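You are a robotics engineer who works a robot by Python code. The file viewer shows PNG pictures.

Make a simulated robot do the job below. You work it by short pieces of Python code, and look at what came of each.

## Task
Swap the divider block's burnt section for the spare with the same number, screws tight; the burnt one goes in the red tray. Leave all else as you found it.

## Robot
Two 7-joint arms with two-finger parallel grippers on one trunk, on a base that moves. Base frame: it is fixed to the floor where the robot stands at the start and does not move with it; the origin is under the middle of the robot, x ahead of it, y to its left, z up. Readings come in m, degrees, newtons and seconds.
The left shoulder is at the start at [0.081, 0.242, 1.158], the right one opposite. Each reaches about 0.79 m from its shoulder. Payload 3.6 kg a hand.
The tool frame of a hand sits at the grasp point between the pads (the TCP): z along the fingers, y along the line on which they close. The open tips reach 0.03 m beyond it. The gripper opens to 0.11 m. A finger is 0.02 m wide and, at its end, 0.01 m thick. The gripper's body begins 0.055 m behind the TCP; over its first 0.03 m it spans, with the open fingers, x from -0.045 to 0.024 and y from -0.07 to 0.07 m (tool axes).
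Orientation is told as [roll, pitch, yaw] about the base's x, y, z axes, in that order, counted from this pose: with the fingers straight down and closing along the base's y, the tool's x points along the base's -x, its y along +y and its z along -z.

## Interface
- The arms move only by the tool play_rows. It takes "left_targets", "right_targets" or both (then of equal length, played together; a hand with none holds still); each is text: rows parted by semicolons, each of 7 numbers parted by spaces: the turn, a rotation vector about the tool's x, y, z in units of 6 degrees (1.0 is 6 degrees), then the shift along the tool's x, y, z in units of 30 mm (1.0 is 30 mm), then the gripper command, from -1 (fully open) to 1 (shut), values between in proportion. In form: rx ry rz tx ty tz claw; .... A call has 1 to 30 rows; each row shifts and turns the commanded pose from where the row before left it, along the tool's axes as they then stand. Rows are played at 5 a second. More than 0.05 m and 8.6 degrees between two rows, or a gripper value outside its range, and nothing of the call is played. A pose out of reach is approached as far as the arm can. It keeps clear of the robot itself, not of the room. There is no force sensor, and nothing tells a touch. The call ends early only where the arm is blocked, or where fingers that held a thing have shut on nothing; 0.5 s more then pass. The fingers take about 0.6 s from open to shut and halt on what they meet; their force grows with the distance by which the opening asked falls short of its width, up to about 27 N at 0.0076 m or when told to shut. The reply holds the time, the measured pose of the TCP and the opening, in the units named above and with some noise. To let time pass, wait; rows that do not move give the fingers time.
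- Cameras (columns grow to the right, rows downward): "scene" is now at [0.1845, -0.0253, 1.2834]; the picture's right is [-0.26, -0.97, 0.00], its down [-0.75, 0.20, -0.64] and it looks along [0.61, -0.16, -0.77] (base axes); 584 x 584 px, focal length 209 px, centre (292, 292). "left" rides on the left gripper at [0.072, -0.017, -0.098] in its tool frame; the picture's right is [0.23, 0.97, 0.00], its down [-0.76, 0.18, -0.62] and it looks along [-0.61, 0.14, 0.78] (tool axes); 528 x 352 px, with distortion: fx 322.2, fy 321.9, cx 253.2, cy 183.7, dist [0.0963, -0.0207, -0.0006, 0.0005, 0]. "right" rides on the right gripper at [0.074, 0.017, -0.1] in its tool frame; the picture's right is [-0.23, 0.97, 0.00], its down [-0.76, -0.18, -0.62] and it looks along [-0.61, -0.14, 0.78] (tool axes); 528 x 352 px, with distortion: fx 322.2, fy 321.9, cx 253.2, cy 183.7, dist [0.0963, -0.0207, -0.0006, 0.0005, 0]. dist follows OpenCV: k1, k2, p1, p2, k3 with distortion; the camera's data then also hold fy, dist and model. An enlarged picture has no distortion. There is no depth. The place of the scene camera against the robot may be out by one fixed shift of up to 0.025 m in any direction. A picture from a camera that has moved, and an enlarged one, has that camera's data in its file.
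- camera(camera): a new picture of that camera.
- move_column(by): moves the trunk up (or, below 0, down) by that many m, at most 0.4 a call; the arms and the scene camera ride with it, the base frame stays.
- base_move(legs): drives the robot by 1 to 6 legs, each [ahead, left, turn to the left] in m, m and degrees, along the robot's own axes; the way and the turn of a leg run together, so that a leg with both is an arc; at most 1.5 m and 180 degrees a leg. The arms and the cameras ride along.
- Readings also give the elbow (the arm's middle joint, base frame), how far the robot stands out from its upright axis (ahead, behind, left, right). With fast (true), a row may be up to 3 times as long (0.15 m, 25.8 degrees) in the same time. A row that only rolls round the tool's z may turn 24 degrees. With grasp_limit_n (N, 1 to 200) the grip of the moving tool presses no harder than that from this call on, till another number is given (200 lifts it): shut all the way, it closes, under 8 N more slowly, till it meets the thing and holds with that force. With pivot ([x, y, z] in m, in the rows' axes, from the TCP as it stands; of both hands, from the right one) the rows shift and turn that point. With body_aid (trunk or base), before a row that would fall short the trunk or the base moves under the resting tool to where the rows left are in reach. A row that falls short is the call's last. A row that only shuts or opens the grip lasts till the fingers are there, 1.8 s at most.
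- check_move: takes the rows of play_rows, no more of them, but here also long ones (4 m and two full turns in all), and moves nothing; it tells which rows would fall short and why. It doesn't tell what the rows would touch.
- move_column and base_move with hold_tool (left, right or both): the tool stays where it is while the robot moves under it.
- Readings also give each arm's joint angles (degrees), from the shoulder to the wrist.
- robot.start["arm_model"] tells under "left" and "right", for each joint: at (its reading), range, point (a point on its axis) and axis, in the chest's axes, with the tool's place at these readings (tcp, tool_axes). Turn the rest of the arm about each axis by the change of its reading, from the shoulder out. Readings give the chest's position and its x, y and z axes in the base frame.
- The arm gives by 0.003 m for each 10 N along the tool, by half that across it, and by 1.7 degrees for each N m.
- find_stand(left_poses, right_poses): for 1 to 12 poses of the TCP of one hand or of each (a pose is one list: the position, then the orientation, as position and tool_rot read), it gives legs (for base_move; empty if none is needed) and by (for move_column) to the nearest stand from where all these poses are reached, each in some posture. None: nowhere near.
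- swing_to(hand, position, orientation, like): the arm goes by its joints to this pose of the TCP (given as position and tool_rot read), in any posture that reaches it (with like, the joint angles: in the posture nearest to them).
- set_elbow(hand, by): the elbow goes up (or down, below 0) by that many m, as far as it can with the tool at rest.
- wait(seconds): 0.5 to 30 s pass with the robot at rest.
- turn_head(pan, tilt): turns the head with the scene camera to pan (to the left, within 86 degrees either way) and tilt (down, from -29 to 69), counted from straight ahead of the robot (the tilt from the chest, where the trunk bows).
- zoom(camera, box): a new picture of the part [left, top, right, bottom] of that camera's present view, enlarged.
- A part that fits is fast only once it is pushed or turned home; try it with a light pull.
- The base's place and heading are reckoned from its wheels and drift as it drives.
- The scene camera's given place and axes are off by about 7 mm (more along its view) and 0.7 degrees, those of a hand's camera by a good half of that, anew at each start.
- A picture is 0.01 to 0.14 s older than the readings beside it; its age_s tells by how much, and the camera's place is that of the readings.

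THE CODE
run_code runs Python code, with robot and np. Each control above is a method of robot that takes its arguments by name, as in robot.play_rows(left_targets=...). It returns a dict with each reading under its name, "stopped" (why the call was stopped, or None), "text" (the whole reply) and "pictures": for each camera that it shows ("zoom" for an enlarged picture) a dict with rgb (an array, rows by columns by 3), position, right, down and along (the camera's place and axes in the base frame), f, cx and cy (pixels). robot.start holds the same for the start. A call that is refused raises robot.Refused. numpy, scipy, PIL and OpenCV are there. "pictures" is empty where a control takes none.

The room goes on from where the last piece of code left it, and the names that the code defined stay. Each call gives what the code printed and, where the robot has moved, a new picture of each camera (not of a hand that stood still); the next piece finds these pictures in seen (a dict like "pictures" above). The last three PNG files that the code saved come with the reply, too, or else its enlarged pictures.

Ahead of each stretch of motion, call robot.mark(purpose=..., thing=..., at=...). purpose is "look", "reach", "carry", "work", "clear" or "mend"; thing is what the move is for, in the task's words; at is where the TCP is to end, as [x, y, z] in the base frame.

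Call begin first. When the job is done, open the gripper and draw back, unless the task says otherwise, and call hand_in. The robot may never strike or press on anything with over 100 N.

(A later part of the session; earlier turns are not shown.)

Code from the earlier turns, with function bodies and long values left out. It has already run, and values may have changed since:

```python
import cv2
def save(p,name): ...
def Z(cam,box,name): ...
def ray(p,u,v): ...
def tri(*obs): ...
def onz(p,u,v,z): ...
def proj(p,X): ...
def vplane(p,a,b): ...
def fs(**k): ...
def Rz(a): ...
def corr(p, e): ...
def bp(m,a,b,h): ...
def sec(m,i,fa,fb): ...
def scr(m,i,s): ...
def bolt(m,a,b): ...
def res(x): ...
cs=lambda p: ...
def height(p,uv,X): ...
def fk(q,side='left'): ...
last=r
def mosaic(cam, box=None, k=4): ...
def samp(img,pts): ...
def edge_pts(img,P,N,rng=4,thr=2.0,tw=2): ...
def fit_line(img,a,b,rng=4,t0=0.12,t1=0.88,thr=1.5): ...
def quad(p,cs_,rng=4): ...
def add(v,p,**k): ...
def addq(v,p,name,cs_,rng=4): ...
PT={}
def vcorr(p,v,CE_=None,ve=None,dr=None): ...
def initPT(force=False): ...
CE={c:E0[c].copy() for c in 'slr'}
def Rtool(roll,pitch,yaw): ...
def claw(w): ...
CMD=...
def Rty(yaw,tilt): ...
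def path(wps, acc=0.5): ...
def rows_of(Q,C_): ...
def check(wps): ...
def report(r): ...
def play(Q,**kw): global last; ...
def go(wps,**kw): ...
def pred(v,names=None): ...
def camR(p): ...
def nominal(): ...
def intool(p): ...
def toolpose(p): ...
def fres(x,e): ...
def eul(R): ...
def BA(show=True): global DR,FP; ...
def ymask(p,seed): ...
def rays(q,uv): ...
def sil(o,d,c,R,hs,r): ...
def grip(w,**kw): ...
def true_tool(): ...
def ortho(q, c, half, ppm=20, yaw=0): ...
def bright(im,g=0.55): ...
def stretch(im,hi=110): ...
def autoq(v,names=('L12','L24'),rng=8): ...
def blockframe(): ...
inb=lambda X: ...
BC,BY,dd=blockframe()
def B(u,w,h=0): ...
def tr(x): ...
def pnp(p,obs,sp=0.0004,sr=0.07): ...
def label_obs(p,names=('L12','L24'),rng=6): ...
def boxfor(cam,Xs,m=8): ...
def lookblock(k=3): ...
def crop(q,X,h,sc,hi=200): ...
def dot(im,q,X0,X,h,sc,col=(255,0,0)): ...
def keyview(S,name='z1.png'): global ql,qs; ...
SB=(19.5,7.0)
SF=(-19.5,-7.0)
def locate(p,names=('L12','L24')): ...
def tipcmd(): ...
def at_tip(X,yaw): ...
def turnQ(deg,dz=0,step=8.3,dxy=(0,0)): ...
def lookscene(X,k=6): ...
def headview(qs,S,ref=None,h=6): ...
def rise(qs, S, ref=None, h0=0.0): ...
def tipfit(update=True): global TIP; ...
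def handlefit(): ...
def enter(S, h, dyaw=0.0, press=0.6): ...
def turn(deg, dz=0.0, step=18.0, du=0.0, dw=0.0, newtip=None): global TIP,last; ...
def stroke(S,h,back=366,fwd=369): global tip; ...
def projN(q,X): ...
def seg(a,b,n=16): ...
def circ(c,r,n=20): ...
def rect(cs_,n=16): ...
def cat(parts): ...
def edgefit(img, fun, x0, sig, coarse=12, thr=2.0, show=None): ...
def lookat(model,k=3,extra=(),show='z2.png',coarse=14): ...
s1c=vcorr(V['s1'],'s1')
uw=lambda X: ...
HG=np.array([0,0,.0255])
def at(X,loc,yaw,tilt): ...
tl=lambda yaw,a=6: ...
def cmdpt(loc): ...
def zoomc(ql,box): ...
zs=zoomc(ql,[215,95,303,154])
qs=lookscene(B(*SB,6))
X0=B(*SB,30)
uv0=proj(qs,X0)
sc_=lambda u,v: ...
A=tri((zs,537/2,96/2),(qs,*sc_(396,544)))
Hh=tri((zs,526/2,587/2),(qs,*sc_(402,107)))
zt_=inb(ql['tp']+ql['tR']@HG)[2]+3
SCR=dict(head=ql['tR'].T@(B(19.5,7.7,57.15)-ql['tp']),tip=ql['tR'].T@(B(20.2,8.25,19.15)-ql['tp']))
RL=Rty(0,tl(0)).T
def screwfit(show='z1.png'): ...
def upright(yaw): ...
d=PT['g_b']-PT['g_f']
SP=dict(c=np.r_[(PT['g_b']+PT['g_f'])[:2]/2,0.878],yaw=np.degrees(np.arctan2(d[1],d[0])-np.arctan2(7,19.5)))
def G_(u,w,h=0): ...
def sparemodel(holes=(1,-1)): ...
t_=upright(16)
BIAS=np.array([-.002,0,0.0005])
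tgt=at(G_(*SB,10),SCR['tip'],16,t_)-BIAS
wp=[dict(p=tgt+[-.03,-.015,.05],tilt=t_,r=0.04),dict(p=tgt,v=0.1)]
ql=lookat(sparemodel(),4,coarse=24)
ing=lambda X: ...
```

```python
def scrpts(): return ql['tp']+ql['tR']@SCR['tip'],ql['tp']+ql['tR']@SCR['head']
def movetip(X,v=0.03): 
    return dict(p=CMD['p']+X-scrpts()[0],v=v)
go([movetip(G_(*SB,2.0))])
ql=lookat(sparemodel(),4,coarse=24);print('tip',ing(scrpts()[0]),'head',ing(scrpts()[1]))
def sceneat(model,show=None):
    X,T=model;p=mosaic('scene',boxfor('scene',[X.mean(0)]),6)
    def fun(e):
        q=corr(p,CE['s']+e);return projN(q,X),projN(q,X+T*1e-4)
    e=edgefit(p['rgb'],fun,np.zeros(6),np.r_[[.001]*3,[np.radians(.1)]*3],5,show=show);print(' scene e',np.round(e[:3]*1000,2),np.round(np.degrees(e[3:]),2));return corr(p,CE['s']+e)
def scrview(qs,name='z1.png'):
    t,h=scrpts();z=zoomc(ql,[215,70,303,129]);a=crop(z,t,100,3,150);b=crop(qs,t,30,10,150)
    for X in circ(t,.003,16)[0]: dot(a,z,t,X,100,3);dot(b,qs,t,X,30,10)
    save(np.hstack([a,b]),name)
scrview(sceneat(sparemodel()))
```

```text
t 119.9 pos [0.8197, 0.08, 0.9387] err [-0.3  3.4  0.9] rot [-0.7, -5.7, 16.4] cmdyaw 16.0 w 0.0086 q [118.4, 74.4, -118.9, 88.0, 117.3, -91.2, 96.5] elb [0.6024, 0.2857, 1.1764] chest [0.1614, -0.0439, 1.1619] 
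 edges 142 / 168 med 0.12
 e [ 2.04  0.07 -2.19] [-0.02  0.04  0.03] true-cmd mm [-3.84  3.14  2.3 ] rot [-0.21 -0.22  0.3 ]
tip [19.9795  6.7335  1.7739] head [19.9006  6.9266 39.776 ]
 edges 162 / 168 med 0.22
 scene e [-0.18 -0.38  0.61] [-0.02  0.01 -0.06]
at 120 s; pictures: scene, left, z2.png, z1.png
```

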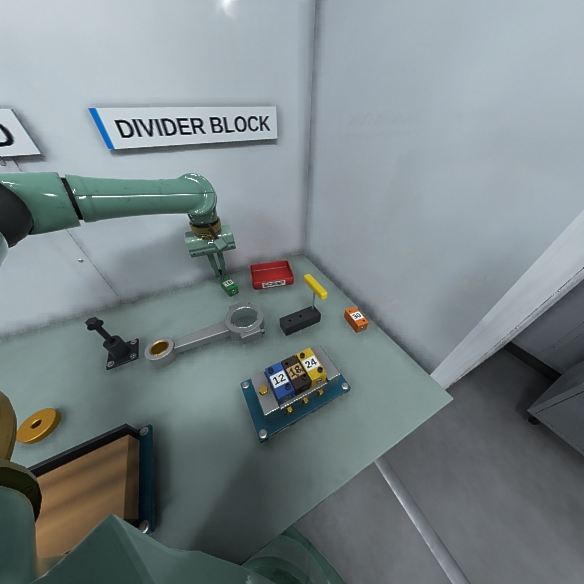

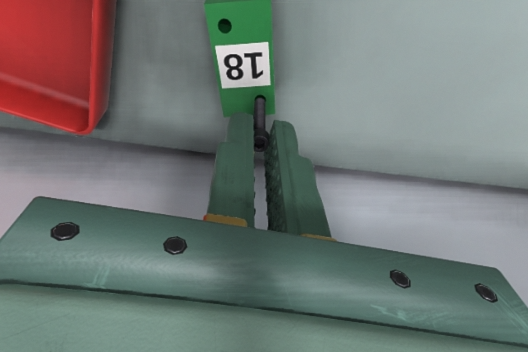

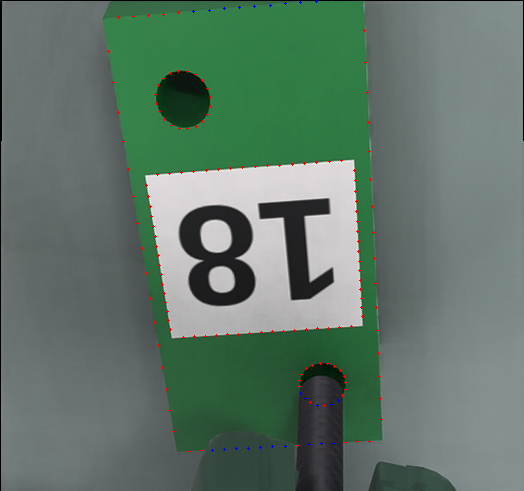

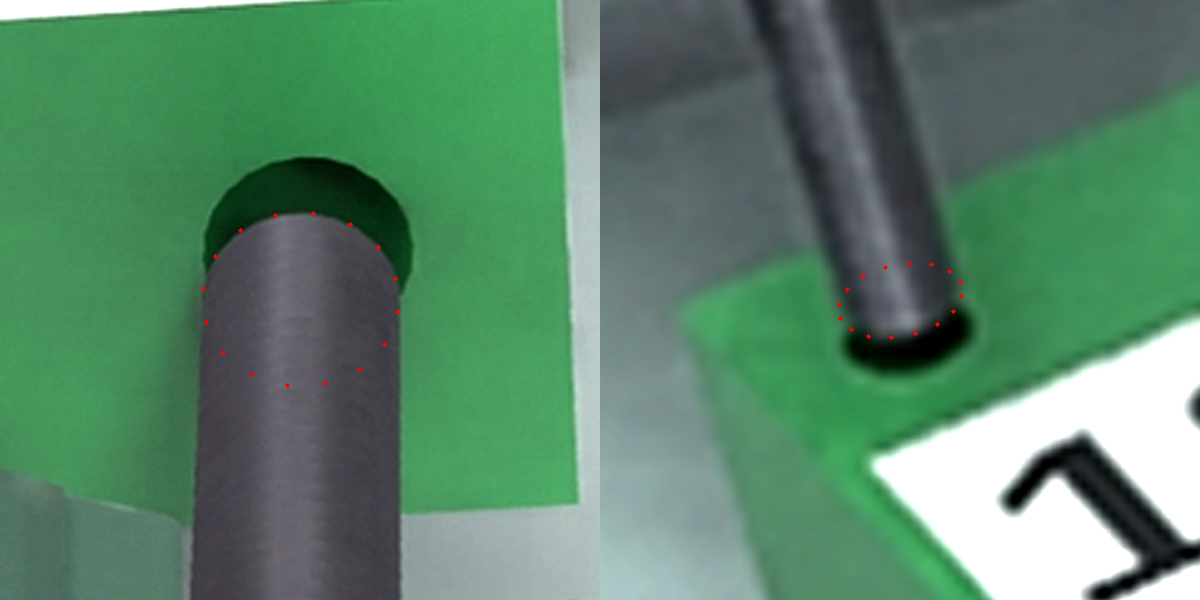

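```python
go([movetip(G_(*SB,0.8),0.008),movetip(G_(*SB,-3.0),0.012)])
ql=lookat(sparemodel((-1,)),4,coarse=30);print('tip',ing(scrpts()[0]),'head',ing(scrpts()[1]));scrview(sceneat(sparemodel()))
```

```text
t 120.8 pos [0.8177, 0.0791, 0.934] err [-1.8  2.5  0.9] rot [-0.7, -5.7, 16.4] cmdyaw 16.0 w 0.0086 q [117.7, 74.3, -119.0, 88.1, 116.7, -90.2, 96.4] elb [0.6045, 0.2853, 1.1782] chest [0.1616, -0.044, 1.1619] 
 edges 137 / 148 med 0.25
 e [ 1.4  -0.25 -1.09] [ 0.11  0.06 -0.06] true-cmd mm [-3.93  2.64  1.86] rot [-0.21 -0.19  0.28]
tip [19.1292  6.6509 -3.4464] head [19.0637  6.835  34.5558]
 edges 163 / 168 med 0.18
 scene e [-0.04 -0.31  0.32] [-0.01 -0.01 -0.06]
at 121 s; pictures: scene, left, z2.png, z1.png
```

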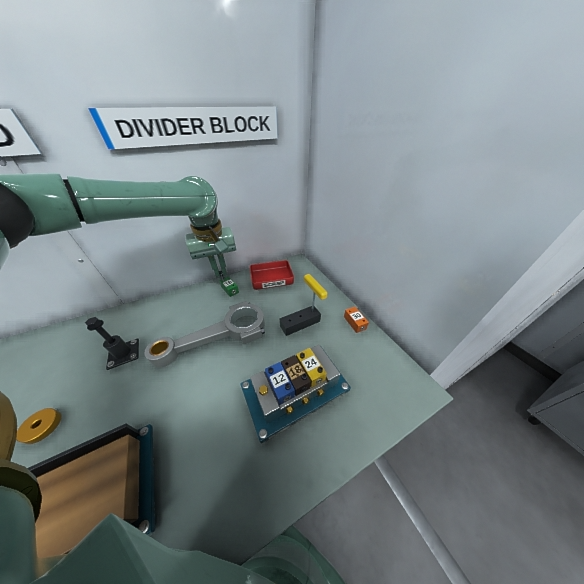

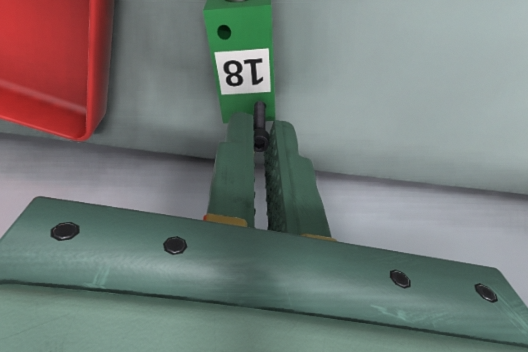

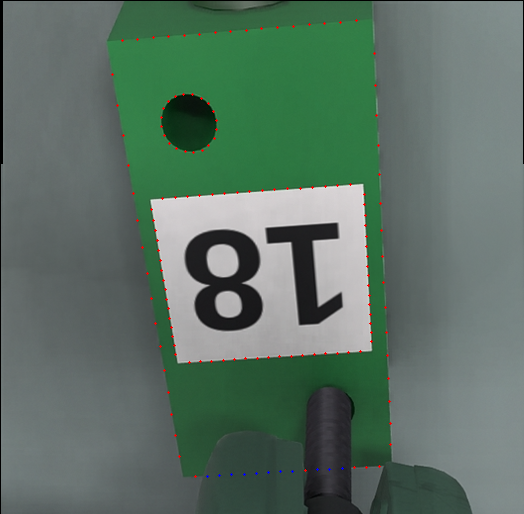

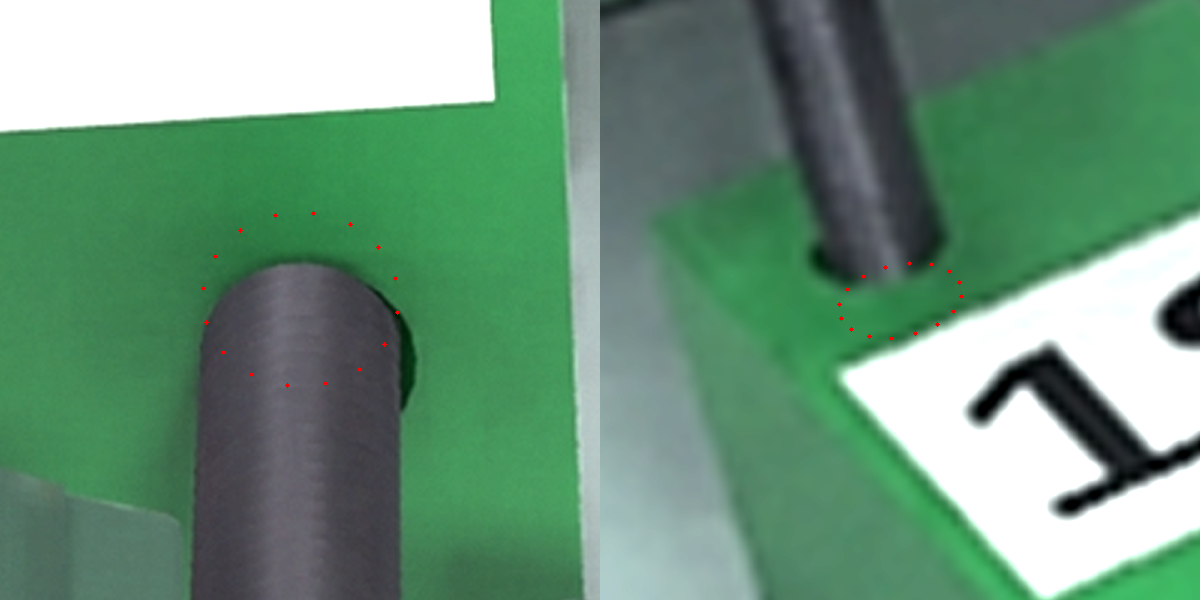

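```python
go([movetip(G_(*SB,-27.3),0.04)])
ql=lookat(sparemodel((-1,)),3,coarse=30);print('tip',ing(scrpts()[0]),'head',ing(scrpts()[1]))
robot.mark(purpose="clear",thing="rear screw",at=[0.81,0.075,0.95])
grip(0.022)
BIAS=np.array([-.0019,-.001,0.0004])
tgt=at(B(*SF,7),HG,16,tl(16))
robot.mark(purpose="reach",thing="front screw",at=[round(float(x),3) for x in tgt])
p0=CMD['p'].copy()
wp=[dict(p=p0+[0,0,.04],r=0.02),dict(p=tgt+[.012,.006,.05],tilt=tl(16),w=0.022,r=0.03),dict(p=tgt-BIAS+[0,0,.02],r=.005),dict(p=tgt-BIAS+[0,0,.004],v=0.06)]
check(wp);go(wp)
ql=lookblock(3);print('grasp point',inb(ql['tp']+ql['tR']@HG));save(ql,'z1.png');Z('scene',[210,265,250,305],'z3.png');
```

```text
t 121.9 pos [0.8191, 0.0789, 0.9106] err [-0.5  1.8  1.4] rot [-0.7, -5.7, 16.4] cmdyaw 16.0 w 0.0086 q [114.3, 73.8, -119.2, 87.5, 114.4, -85.7, 95.0] elb [0.6044, 0.2838, 1.1711] chest [0.1616, -0.044, 1.1619] 
 edges 127 / 148 med 0.24
 e [ 0.22  0.39 -1.06] [ 0.05 -0.01 -0.04] true-cmd mm [-3.95  2.15  2.44] rot [-0.28 -0.13  0.27]
tip [ 19.1074   6.5835 -26.7191] head [19.1036  6.7789 11.283 ]
t 122.5 pos [0.8192, 0.0806, 0.9101] err [-0.4  3.5  0.9] rot [-0.7, -5.7, 16.4] cmdyaw 16.0 w 0.0227 q [114.3, 73.9, -119.2, 87.4, 114.4, -85.6, 94.8] elb [0.6044, 0.2838, 1.1711] chest [0.1615, -0.044, 1.1619] 
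14 rows: every row is in reach
t 125.9 pos [0.4769, -0.1165, 0.9579] err [1.8 0.4 1.9] rot [0.1, -6.1, 16.3] cmdyaw 16.0 w 0.0227 q [134.2, 29.3, -128.0, 135.9, 116.0, -72.5, 172.2] elb [0.6015, 0.0727, 1.3063] chest [0.1613, -0.0443, 1.1618] 
 located l 39 med 0.12 [ 0.39 -1.25  1.72] [ 0.03 -0.01  0.04]
 true-cmd mm [-0.73 -0.89  0.73] rot [ 0.11 -0.05  0.36] yaw-block -5.61
grasp point [-18.3319  -7.2847  11.3316]
at 126 s; pictures: scene, left, z2.png, z1.png, z3.png
```

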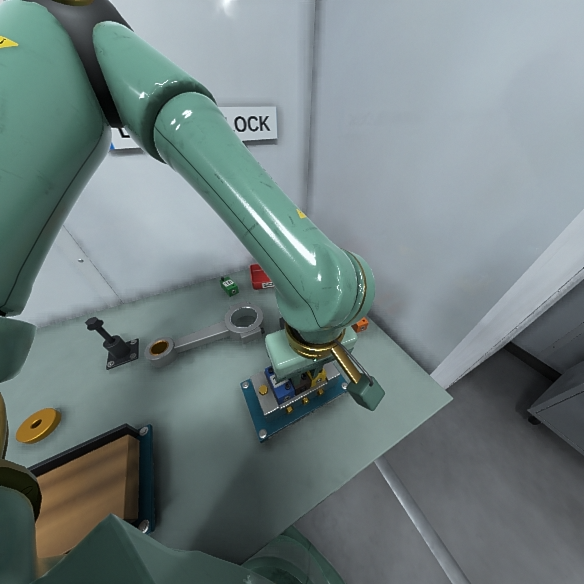

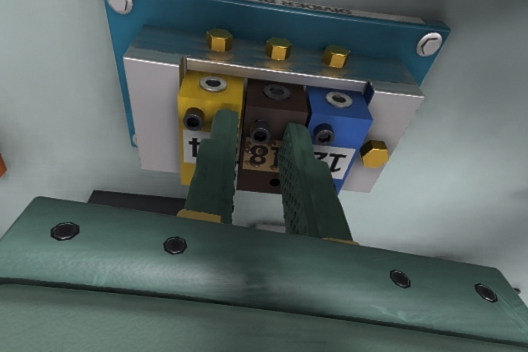

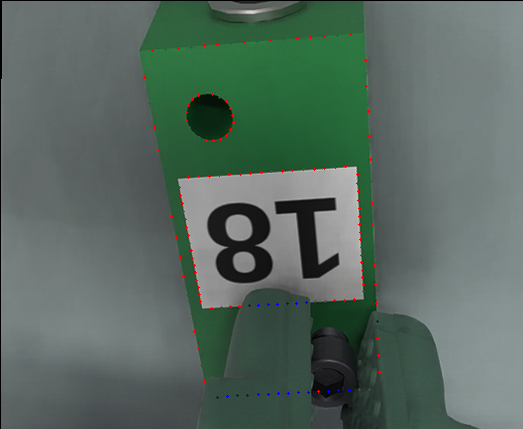

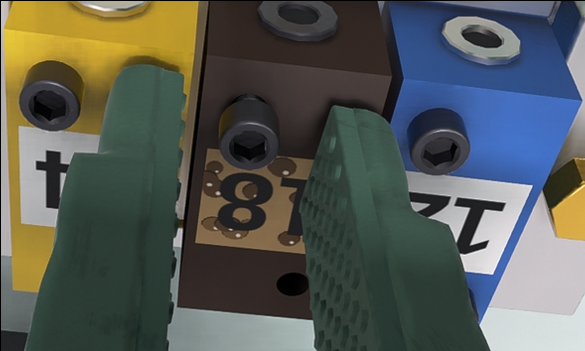

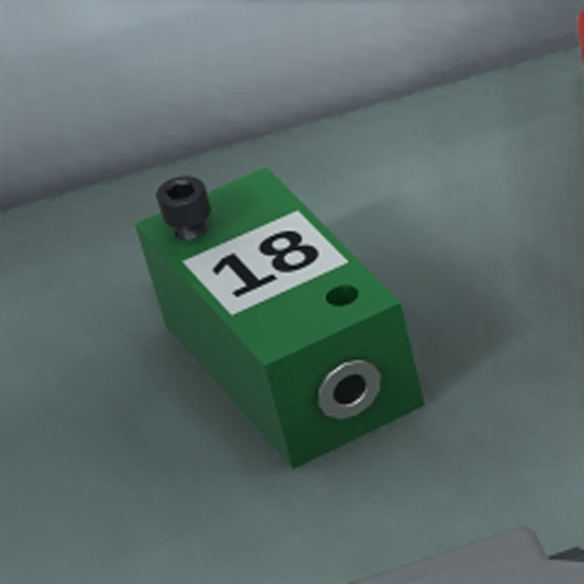

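```python
hc=inb(onz(ql,249,147,BC[2]+.010));print('head',hc)
gp=ql['tp']+ql['tR']@HG
go([dict(p=at(cmdpt(HG)+B(hc[0],hc[1],7)-gp,HG,10,tl(10)),yaw=10,tilt=tl(10),v=0.02)])
grip(0.0)
ql=lookblock(3);print('grasp point',inb(ql['tp']+ql['tR']@HG))
assert 0.007<last['left_grip_width']<0.0115
SCR=dict(head=ql['tR'].T@(B(hc[0],hc[1],10)-ql['tp']));SCR['head'][1]=0.0;SCR['tip']=SCR['head']+RL@[0,0,-.038];print(SCR)
robot.mark(purpose="carry",thing="front screw to the spare section",at=[0.792,0.046,0.911])
BIAS=np.array([-.004,.0027,0.0023])
tgt=at(G_(*SF,8),SCR['tip'],16,tl(16))-BIAS;p0=CMD['p'].copy()
wp=[dict(p=p0+[0,0,.032],v=0.05,r=.002),dict(p=p0+[0,0,.06],r=.012),dict(p=tgt+[-.025,-.012,.045],yaw=16,tilt=tl(16),r=0.04),dict(p=tgt,v=0.1)]
check(wp);go(wp)
ql=lookat(sparemodel((-1,)),4,coarse=30);screwfit();screwfit()
print('tip',ing(scrpts()[0]),'head',ing(scrpts()[1]));scrview(sceneat(sparemodel((-1,))),'z3.png')
```

```text
head [-19.3323  -6.8453  10.    ]
t 126.6 pos [0.4738, -0.1169, 0.9532] err [-0.1 -0.3  1.5] rot [0.1, -6.0, 10.4] cmdyaw 10.0 w 0.0227 q [132.8, 29.6, -127.6, 136.4, 114.1, -72.8, 167.8] elb [0.6067, 0.0708, 1.2985] chest [0.1615, -0.0441, 1.1618] 
t 127.7 pos [0.474, -0.1165, 0.9531] err [0.1 0.1 1.4] rot [0.1, -6.0, 10.4] cmdyaw 10.0 w 0.0087 q [132.8, 29.8, -127.6, 136.4, 114.0, -72.8, 167.7] elb [0.6063, 0.0736, 1.2984] chest [0.1613, -0.0443, 1.1618] 
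 located l 56 med 0.1 [ 0.06 -0.94 -0.83] [ 0.03 -0.   -0.03]
 true-cmd mm [-1.22 -1.08  0.72] rot [ 0.06 -0.01  0.36] yaw-block -11.6
grasp point [-19.8832  -6.8555   6.9849]
{'head': array([-0.0009,  0.    ,  0.0226]), 'tip': array([0.0031, 0.    , 0.0603])}
16 rows: every row is in reach
t 131.4 pos [0.7939, 0.0463, 0.9444] err [-1.3  3.3  0.4] rot [-0.1, -6.2, 16.6] cmdyaw 16.0 w 0.0087 q [121.1, 71.8, -121.4, 94.0, 117.1, -92.1, 105.3] elb [0.6067, 0.271, 1.1891] chest [0.1615, -0.044, 1.1623] 
 edges 83 / 148 med 0.23
 e [ 0.6   0.08 -0.57] [-0.01  0.04 -0.05] true-cmd mm [-3.54  3.81  1.56] rot [ 0.01 -0.18  0.53]
 edges 40 / 40 med 0.01
 edges 22 / 36 med 0.41
 screw head shift [-0.039   0.1307] tip shift [ 0.1645 -0.4185] lean mm [  0.2035  -0.5493 -38.    ]
 edges 40 / 40 med 0.22
 edges 24 / 36 med 0.35
 screw head shift [0.0208 0.0072] tip shift [ 0.0054 -0.0173] lean mm [  0.1881  -0.5738 -38.    ]
tip [-18.2945  -6.8783   7.2754] head [-18.3985  -6.2138  45.2743]
 edges 133 / 148 med 0.23
 scene e [-0.2  -0.35  0.21] [-0.01  0.01 -0.06]
at 131 s; pictures: scene, left, z2.png, z1.png, z3.png
```

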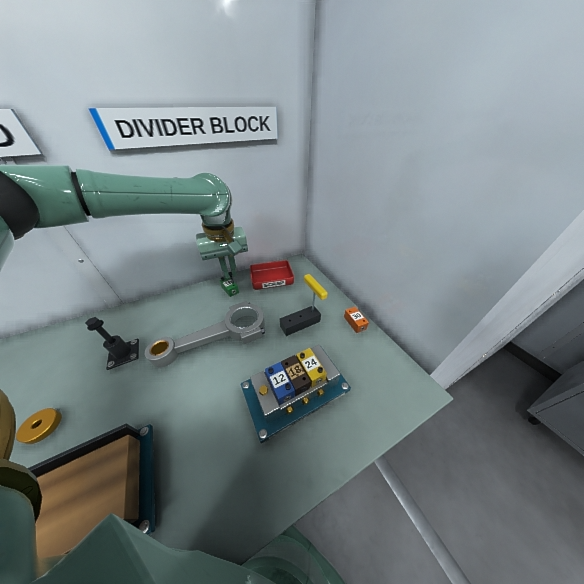

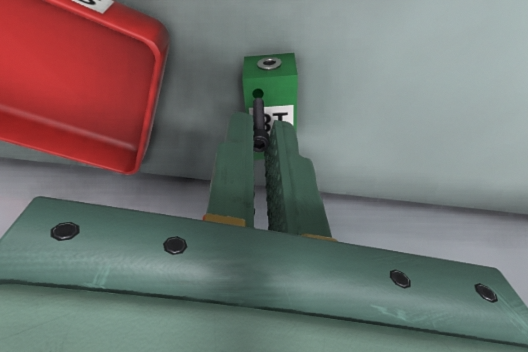

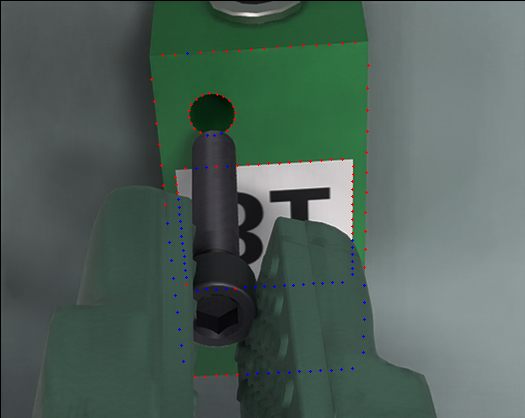

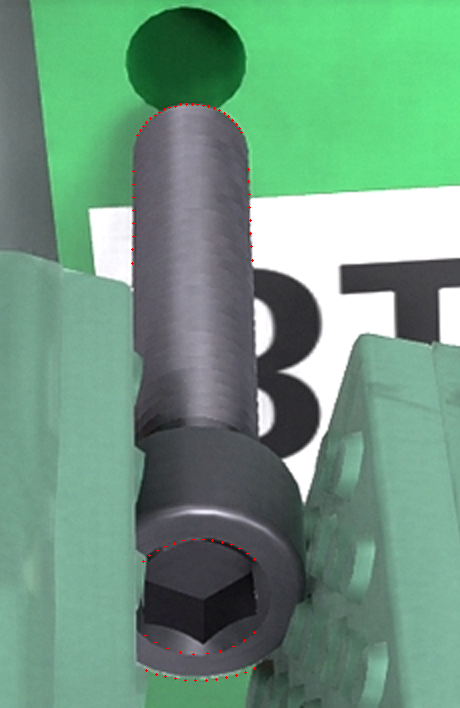

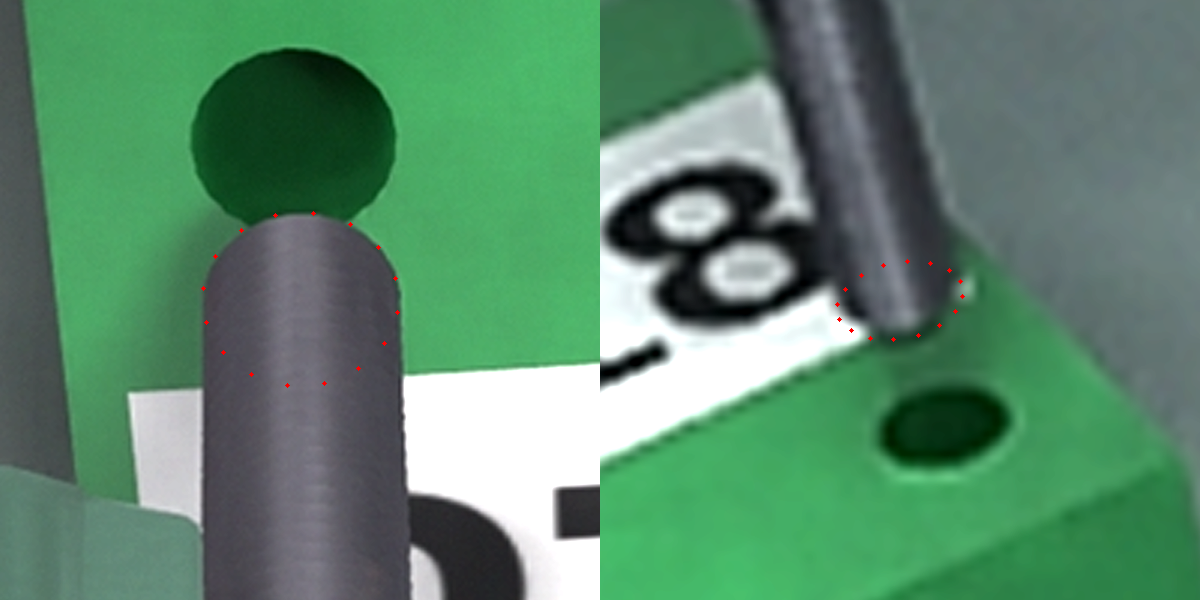

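```python
t,h=scrpts();a=(t-h)/np.linalg.norm(t-h);nt=CMD['tilt']+np.degrees(np.cross(a,[0,0,-1]))[:2]
go([dict(p=at(cmdpt(SCR['tip'])+G_(-19.3,-7,1.4)-t,SCR['tip'],16,nt),tilt=nt,v=0.03)])
ql=lookat(sparemodel((-1,)),4,coarse=30);print('tip',ing(scrpts()[0]),'head',ing(scrpts()[1]));scrview(sceneat(sparemodel((-1,))),'z1.png')
```

```text
t 132.9 pos [0.7935, 0.0431, 0.9388] err [-1.7  1.6  0.6] rot [0.6, -5.8, 16.4] cmdyaw 16.0 w 0.0087 q [120.2, 70.7, -121.5, 93.1, 117.4, -91.6, 105.2] elb [0.6089, 0.2678, 1.1876] chest [0.1614, -0.044, 1.1623] 
 edges 85 / 148 med 0.24
 e [ 1.37 -0.39 -0.96] [ 0.    0.05 -0.03] true-cmd mm [-3.36  2.46  1.84] rot [-0.03 -0.32  0.45]
tip [-19.8211  -8.3456   1.684 ] head [-19.8791  -8.2657  39.6887]
 edges 132 / 148 med 0.24
 scene e [-0.37 -0.35  0.67] [-0.03  0.   -0.02]
at 133 s; pictures: scene, left, z2.png, z1.png
```

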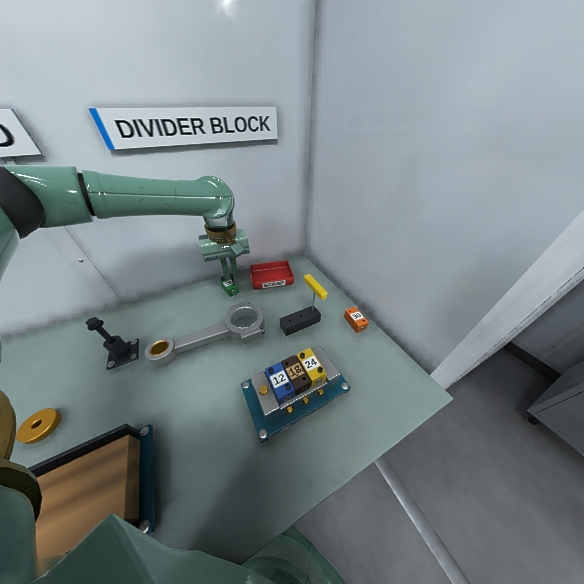

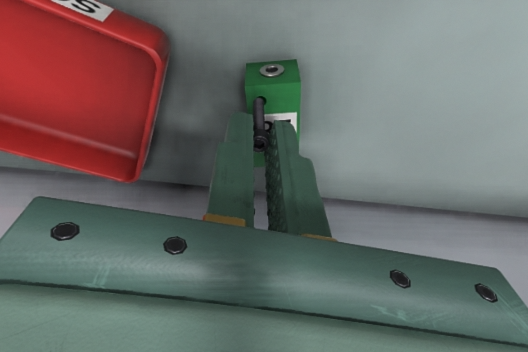

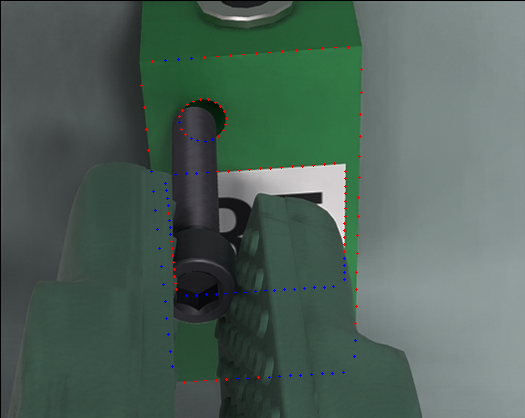

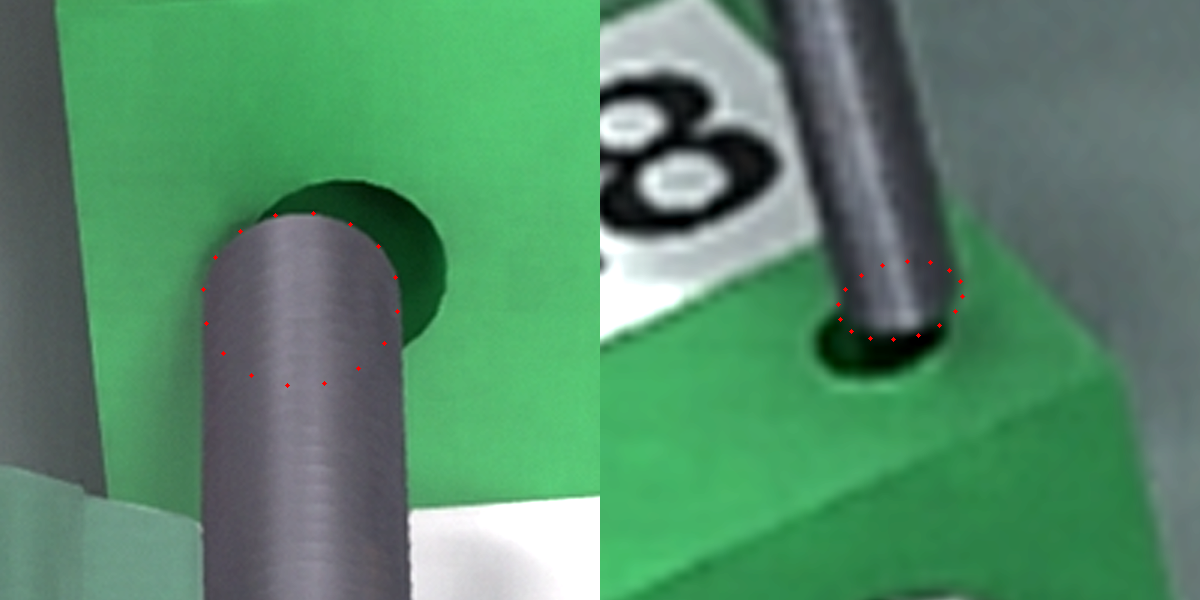

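```python
go([movetip(G_(-19.2,-7.0,0.8),0.006),movetip(G_(-19.2,-7.0,-3.0),0.012)])
ql=lookat(sparemodel((-1,)),4,coarse=30);print('tip',ing(scrpts()[0]),'head',ing(scrpts()[1]));scrview(sceneat(sparemodel((-1,))),'z1.png')
```

```text
t 134.0 pos [0.794, 0.0456, 0.9348] err [-1.   2.6  1.3] rot [0.6, -5.8, 16.4] cmdyaw 16.0 w 0.0087 q [119.6, 71.0, -121.6, 93.3, 116.7, -90.9, 105.0] elb [0.6098, 0.2679, 1.1877] chest [0.1614, -0.0439, 1.1623] 
 edges 71 / 148 med 0.22
 e [-0.09  0.05 -1.67] [-0.06 -0.   -0.04] true-cmd mm [-3.81  2.39  2.31] rot [-0.18 -0.44  0.5 ]
tip [-19.5861  -6.9977  -2.5326] head [-19.6576  -6.7933  35.4715]
 edges 119 / 148 med 0.24
 scene e [-0.17 -0.24  0.47] [-0.02  0.   -0.02]
at 134 s; pictures: scene, left, z2.png, z1.png
```

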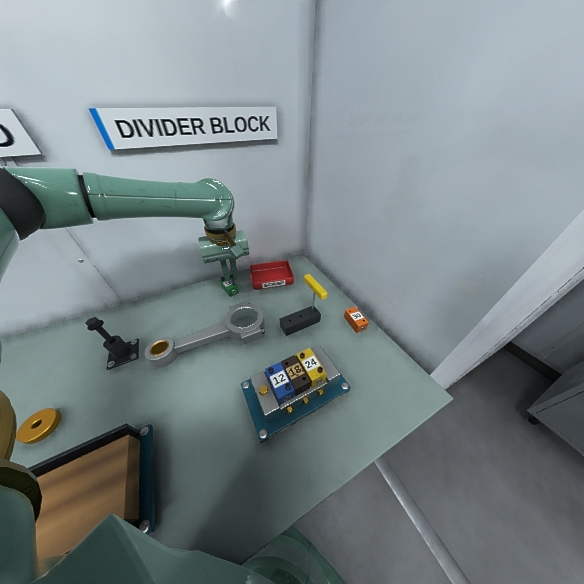

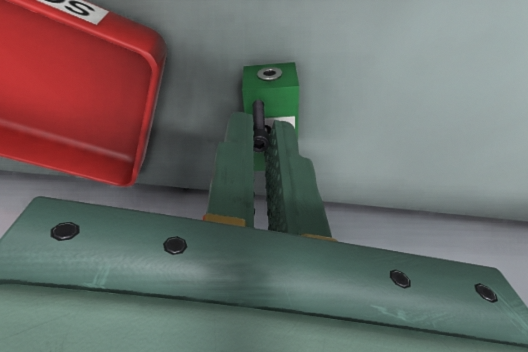

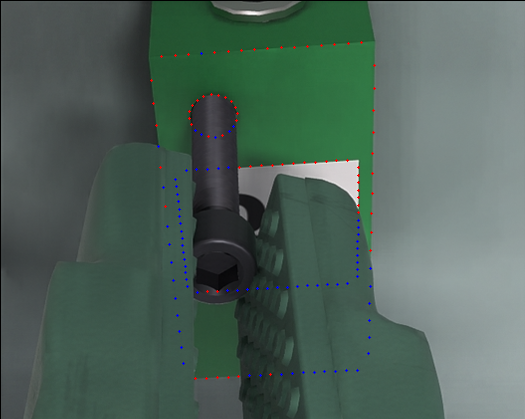

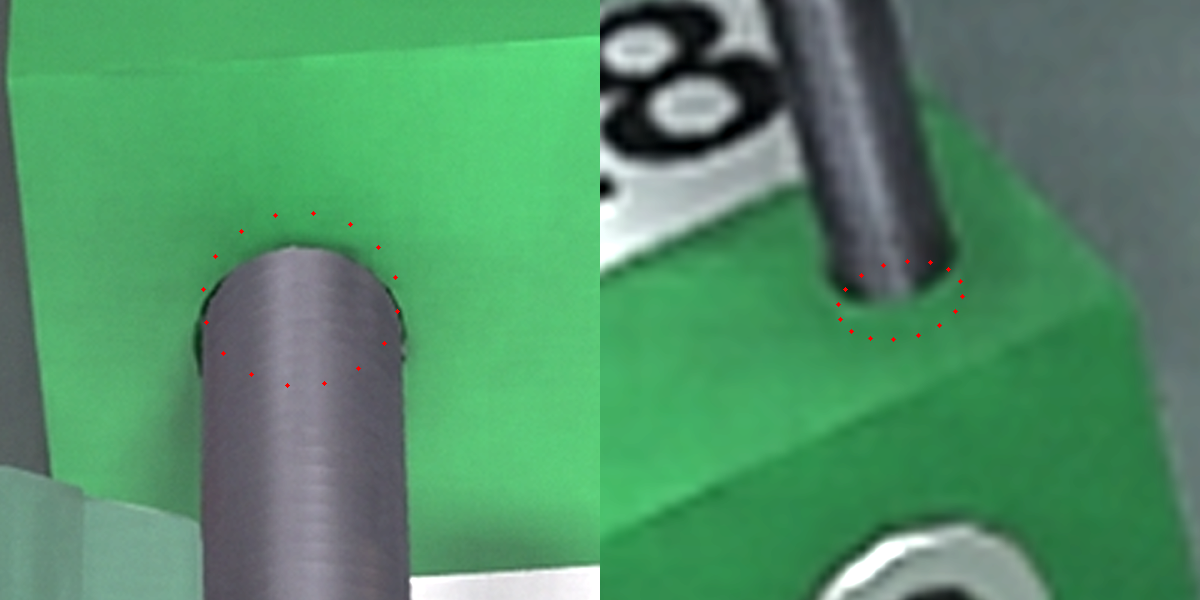

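```python
go([movetip(G_(-19.4,-7.0,-27.6),0.04)])
robot.mark(purpose="clear",thing="front screw",at=[0.79,0.044,0.95])
grip(0.022)
BIAS=np.array([-.0015,-.0008,0.0005]);YS=BY-90
tgt=B(0,0.3,9)
robot.mark(purpose="reach",thing="burnt section",at=[round(float(x),3) for x in tgt])
p0=CMD['p'].copy()
wp=[dict(p=p0+[0,0,.045],r=0.02),dict(p=tgt+[.025,.012,.062],yaw=YS+4,tilt=[0,0],w=0.078,r=0.03),dict(p=tgt-BIAS+[0,0,.026],yaw=YS,v=0.1)]
check(wp+[dict(p=tgt)]);go(wp)
ql=lookblock(3);print('tcp',inb(ql['tp']),inb(ql['tp']+ql['tR']@[0,0,.03]));save(ql,'z1.png');Z('scene',[210,245,300,305],'z3.png')
t1=onz(s1c,503,207,.85);tt=height(s1c,(503,165),t1);print(t1,tt)
TR=np.array([onz(s1c,*uv,tt[2]) for uv in [(238,95),(468,64),(258,207),(509,167)]]);print(TR,TR.mean(0),np.degrees(np.arctan2(*(TR[0]+TR[2]-TR[1]-TR[3])[[1,0]]))-90)
```

```text
t 135.1 pos [0.7941, 0.046, 0.9089] err [-1.   2.9  0.5] rot [0.7, -5.8, 16.4] cmdyaw 16.0 w 0.0087 q [115.9, 70.3, -121.7, 92.3, 114.0, -86.5, 103.5] elb [0.6142, 0.2633, 1.1789] chest [0.1614, -0.0439, 1.1623] 
t 135.7 pos [0.7932, 0.0463, 0.9087] err [-1.9  3.2  0.3] rot [0.7, -5.8, 16.4] cmdyaw 16.0 w 0.0217 q [115.9, 70.4, -121.7, 92.5, 113.8, -86.4, 103.6] elb [0.6142, 0.2633, 1.1789] chest [0.1614, -0.0439, 1.1623] 
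15 rows: every row is in reach
t 139.3 pos [0.492, -0.1017, 0.9559] err [-0.6  0.6  1.3] rot [-0.1, 0.1, -67.4] cmdyaw -68.0 w 0.078 q [118.3, 45.8, -112.5, 136.0, 118.7, -88.9, 86.3] elb [0.6391, 0.1374, 1.2202] chest [0.1611, -0.0445, 1.16] 
 located l 96 med 0.1 [-0.15 -0.77  0.32] [ 0.04 -0.07  0.04]
 true-cmd mm [-1.98  0.84  0.99] rot [ 0.01 -0.    0.43] yaw-block -89.57
tcp [ 0.1675  1.9977 35.4886] [0.1694 2.0012 5.4886]
[ 0.8155 -0.1329  0.85  ] [ 0.8155 -0.1329  0.878 ]
[[ 0.8925  0.0059  0.878 ]
 [ 0.9102 -0.1225  0.878 ]
 [ 0.7942 -0.0092  0.878 ]
 [ 0.8136 -0.1357  0.878 ]] [ 0.8526 -0.0654  0.878 ] 8.274546125879823
at 139 s; pictures: scene, left, z1.png, z3.png
```

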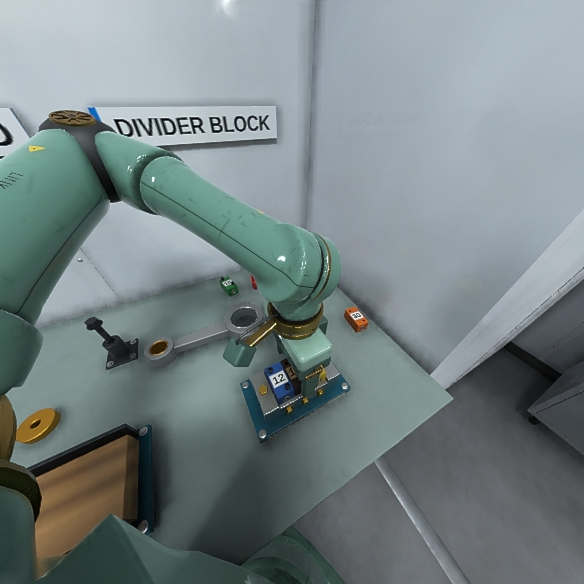

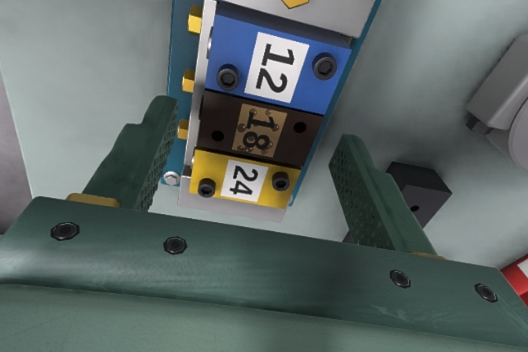

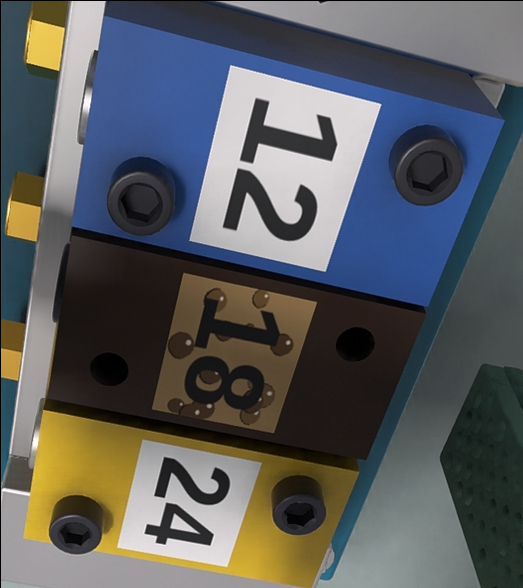

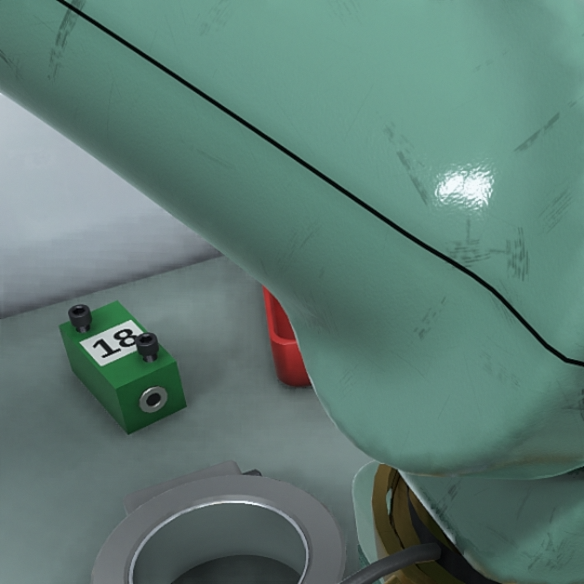

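```python
go([dict(p=CMD['p']+B(0,0.4,28)-ql['tp'],yaw=YS-0.4,v=0.06,r=.003),dict(p=CMD['p']+B(0,0.4,10)-ql['tp'],w=0.07,v=0.06)])
grip(0.0)
ql=lookblock(3);print('tcp',inb(ql['tp']),inb(ql['tp']+ql['tR']@[0,0,.03]));save(ql,'z1.png');hgr=inb(ql['tp'])[2]
assert 0.055<last['left_grip_width']<0.064
robot.mark(purpose="carry",thing="burnt section to the red tray",at=[0.848,-0.065,0.891])
go([dict(p=CMD['p']+[0,0,.05],v=0.06)])
ql=lookblock(3);print('tcp',inb(ql['tp']));save(ql,'z2.png')
```

```text
t 140.3 pos [0.4922, -0.1039, 0.9295] err [-0.8 -0.1  0.4] rot [-0.1, 0.1, -67.9] cmdyaw -68.4 w 0.0696 q [114.0, 45.0, -113.8, 134.8, 113.0, -87.3, 85.9] elb [0.6403, 0.1268, 1.204] chest [0.1612, -0.0446, 1.16] 
t 141.3 pos [0.493, -0.1043, 0.9306] err [-0.  -0.5  1.5] rot [-0.1, 0.1, -67.8] cmdyaw -68.4 w 0.058 q [114.1, 45.0, -113.8, 134.9, 113.1, -87.3, 86.0] elb [0.6403, 0.1268, 1.204] chest [0.161, -0.0445, 1.16] 
 located l 84 med 0.12 [0.77 0.22 1.2 ] [ 0.05 -0.08  0.13]
 true-cmd mm [-1.16  0.21  0.7 ] rot [0.07 0.05 0.38] yaw-block -90.02
tcp [ 0.5219 -0.4855  9.7111] [  0.5118  -0.4404 -20.2889]
t 142.8 pos [0.4927, -0.1029, 0.9794] err [-0.3  0.9  0.3] rot [0.0, 0.0, -67.8] cmdyaw -68.4 w 0.058 q [122.1, 45.7, -111.1, 135.4, 124.4, -90.6, 85.1] elb [0.6337, 0.1399, 1.2394] chest [0.1614, -0.0447, 1.16] 
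 located l 24 med 0.13 [-1.01 -0.52  0.28] [ 0.02 -0.06  0.  ]
 true-cmd mm [-2.21  2.22  0.57] rot [ 0.05 -0.06  0.56] yaw-block -89.84
tcp [ 0.3042  1.7709 59.5786]
at 143 s; pictures: scene, left, z1.png, z2.png
```

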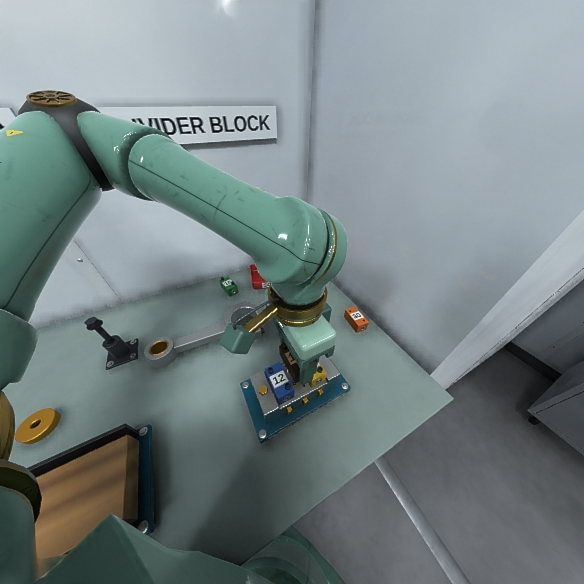

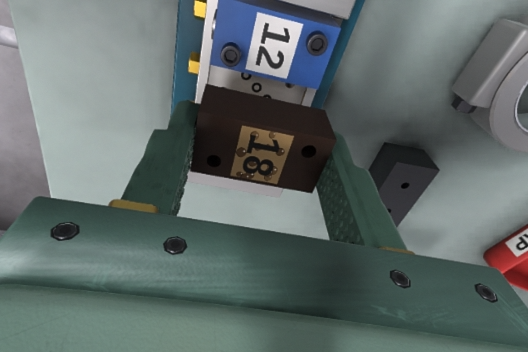

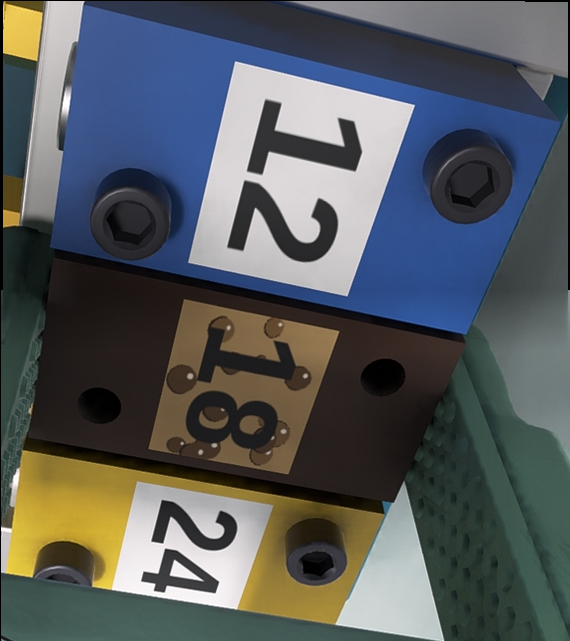

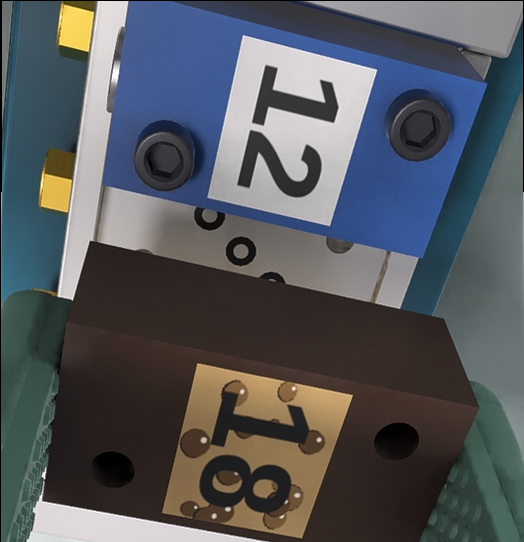

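```python
tgt=np.array([0.851,-0.066,0.889])
wp=[dict(p=[0.67,-0.062,0.985],yaw=-30,r=0.06),dict(p=tgt+[-.004,0,.065],yaw=8,r=0.03),dict(p=tgt+[0,0,.01],r=.003,v=.12),dict(p=tgt,v=0.04)]
check(wp);go(wp);true_tool()
qs=lookscene(B(0,0,0));save(qs,'z1.png');Z('scene',[240,230,310,300],'z2.png');
```

```text
14 rows: every row is in reach
t 146.0 pos [0.8514, -0.0623, 0.891] err [0.4 3.7 2. ] rot [-0.1, -0.2, 8.4] cmdyaw 8.0 w 0.058 q [104.1, 44.5, -117.3, 55.9, 131.3, -85.2, 81.5] elb [0.6451, 0.1237, 1.1627] chest [0.1618, -0.0446, 1.1604] 
true tool [ 0.8515 -0.063   0.8898] [-0.1252 -0.3237  8.497 ] true-cmd mm [0.51 2.98 0.77] rot [-0.08 -0.34  0.5 ]
 located s 96 med 0.34 [-0.19  0.03  0.62] [-0.03  0.02 -0.02]
at 146 s; pictures: scene, left, z1.png, z2.png
```

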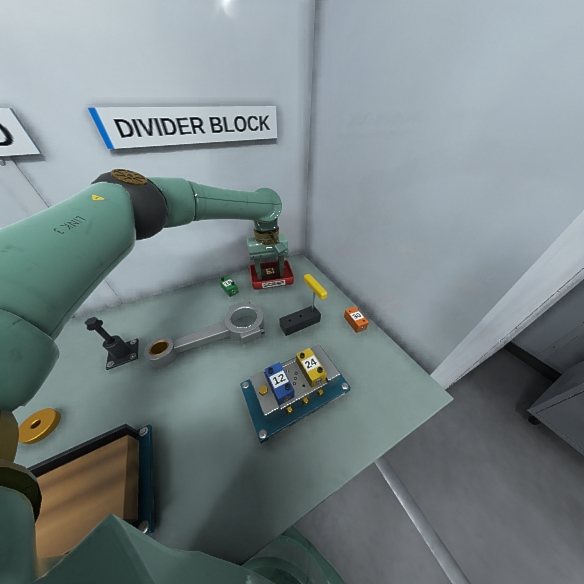

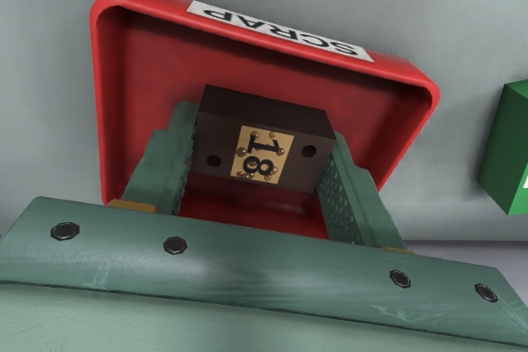

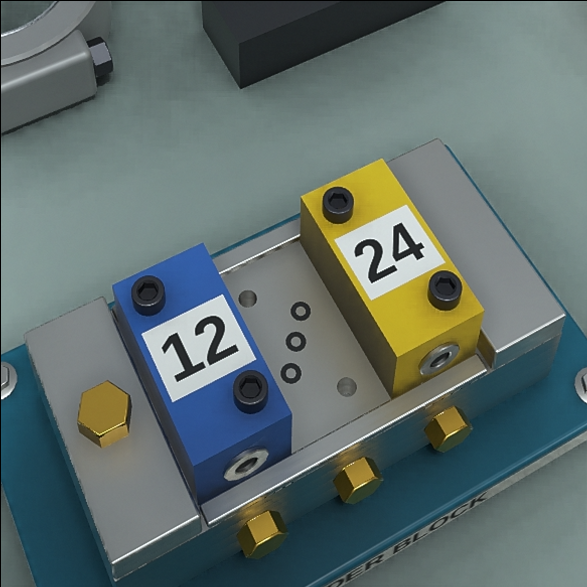

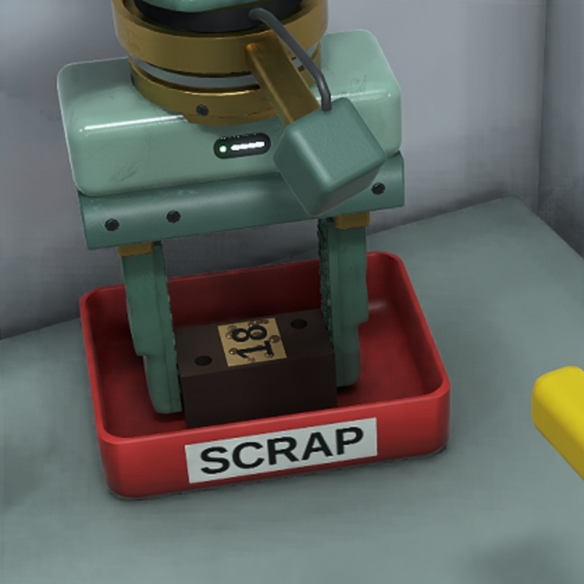

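```python
print('seat holes',inb(onz(qs,247.5,298,BC[2]-.028)),inb(onz(qs,346,387,BC[2]-.028)));qseat=qs
robot.mark(purpose="clear",thing="burnt section",at=[0.85,-0.06,0.94])
grip(0.076)
BIAS=np.array([-.0035,.0025,0.002]);YG=SP['yaw']-90-0.4
robot.mark(purpose="reach",thing="spare section 18",at=[round(float(x),3) for x in G_(0,0,10)])
wp=[dict(p=CMD['p']+[0,0,.055],r=0.02,v=.12),dict(p=G_(0,0,62)-BIAS,yaw=YG+1,w=0.078,r=0.012),dict(p=G_(0,0,36)-BIAS,yaw=YG,v=0.08)]
check(wp+[dict(p=G_(0,0,8))]);go(wp)
ql=lookat(sparemodel(()),4,coarse=36);print('tcp',ing(ql['tp']),ing(ql['tp']+ql['tR']@[0,0,.03]),eul(ql['tR'])[2]-SP['yaw'])
```

```text
seat holes [ 19.4823   6.9815 -28.    ] [-19.683   -6.8058 -28.    ]
t 146.5 pos [0.8506, -0.0625, 0.8911] err [-0.4  3.5  2.1] rot [-0.1, -0.2, 8.4] cmdyaw 8.0 w 0.0758 q [104.2, 44.5, -117.3, 55.9, 131.3, -85.2, 81.6] elb [0.6482, 0.1261, 1.165] chest [0.1615, -0.0445, 1.1604] 
13 rows: every row is in reach
t 149.3 pos [0.8087, 0.0647, 0.9128] err [-1.3  3.9  0.8] rot [0.0, -0.1, -55.5] cmdyaw -56.1 w 0.079 q [107.5, 72.0, -110.2, 84.5, 121.1, -92.2, 23.7] elb [0.6109, 0.2679, 1.164] chest [0.1614, -0.0444, 1.1608] 
 edges 125 / 128 med 0.24
 e [-0.49 -1.36 -1.42] [ 0.04  0.1  -0.19] true-cmd mm [-3.84  3.73  2.67] rot [-0.34 -0.12  0.67]
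tcp [ 0.4062  1.2072 36.6695] [0.361  1.0257 6.6701] -89.72961916287899
at 149 s; pictures: scene, left, z2.png
```

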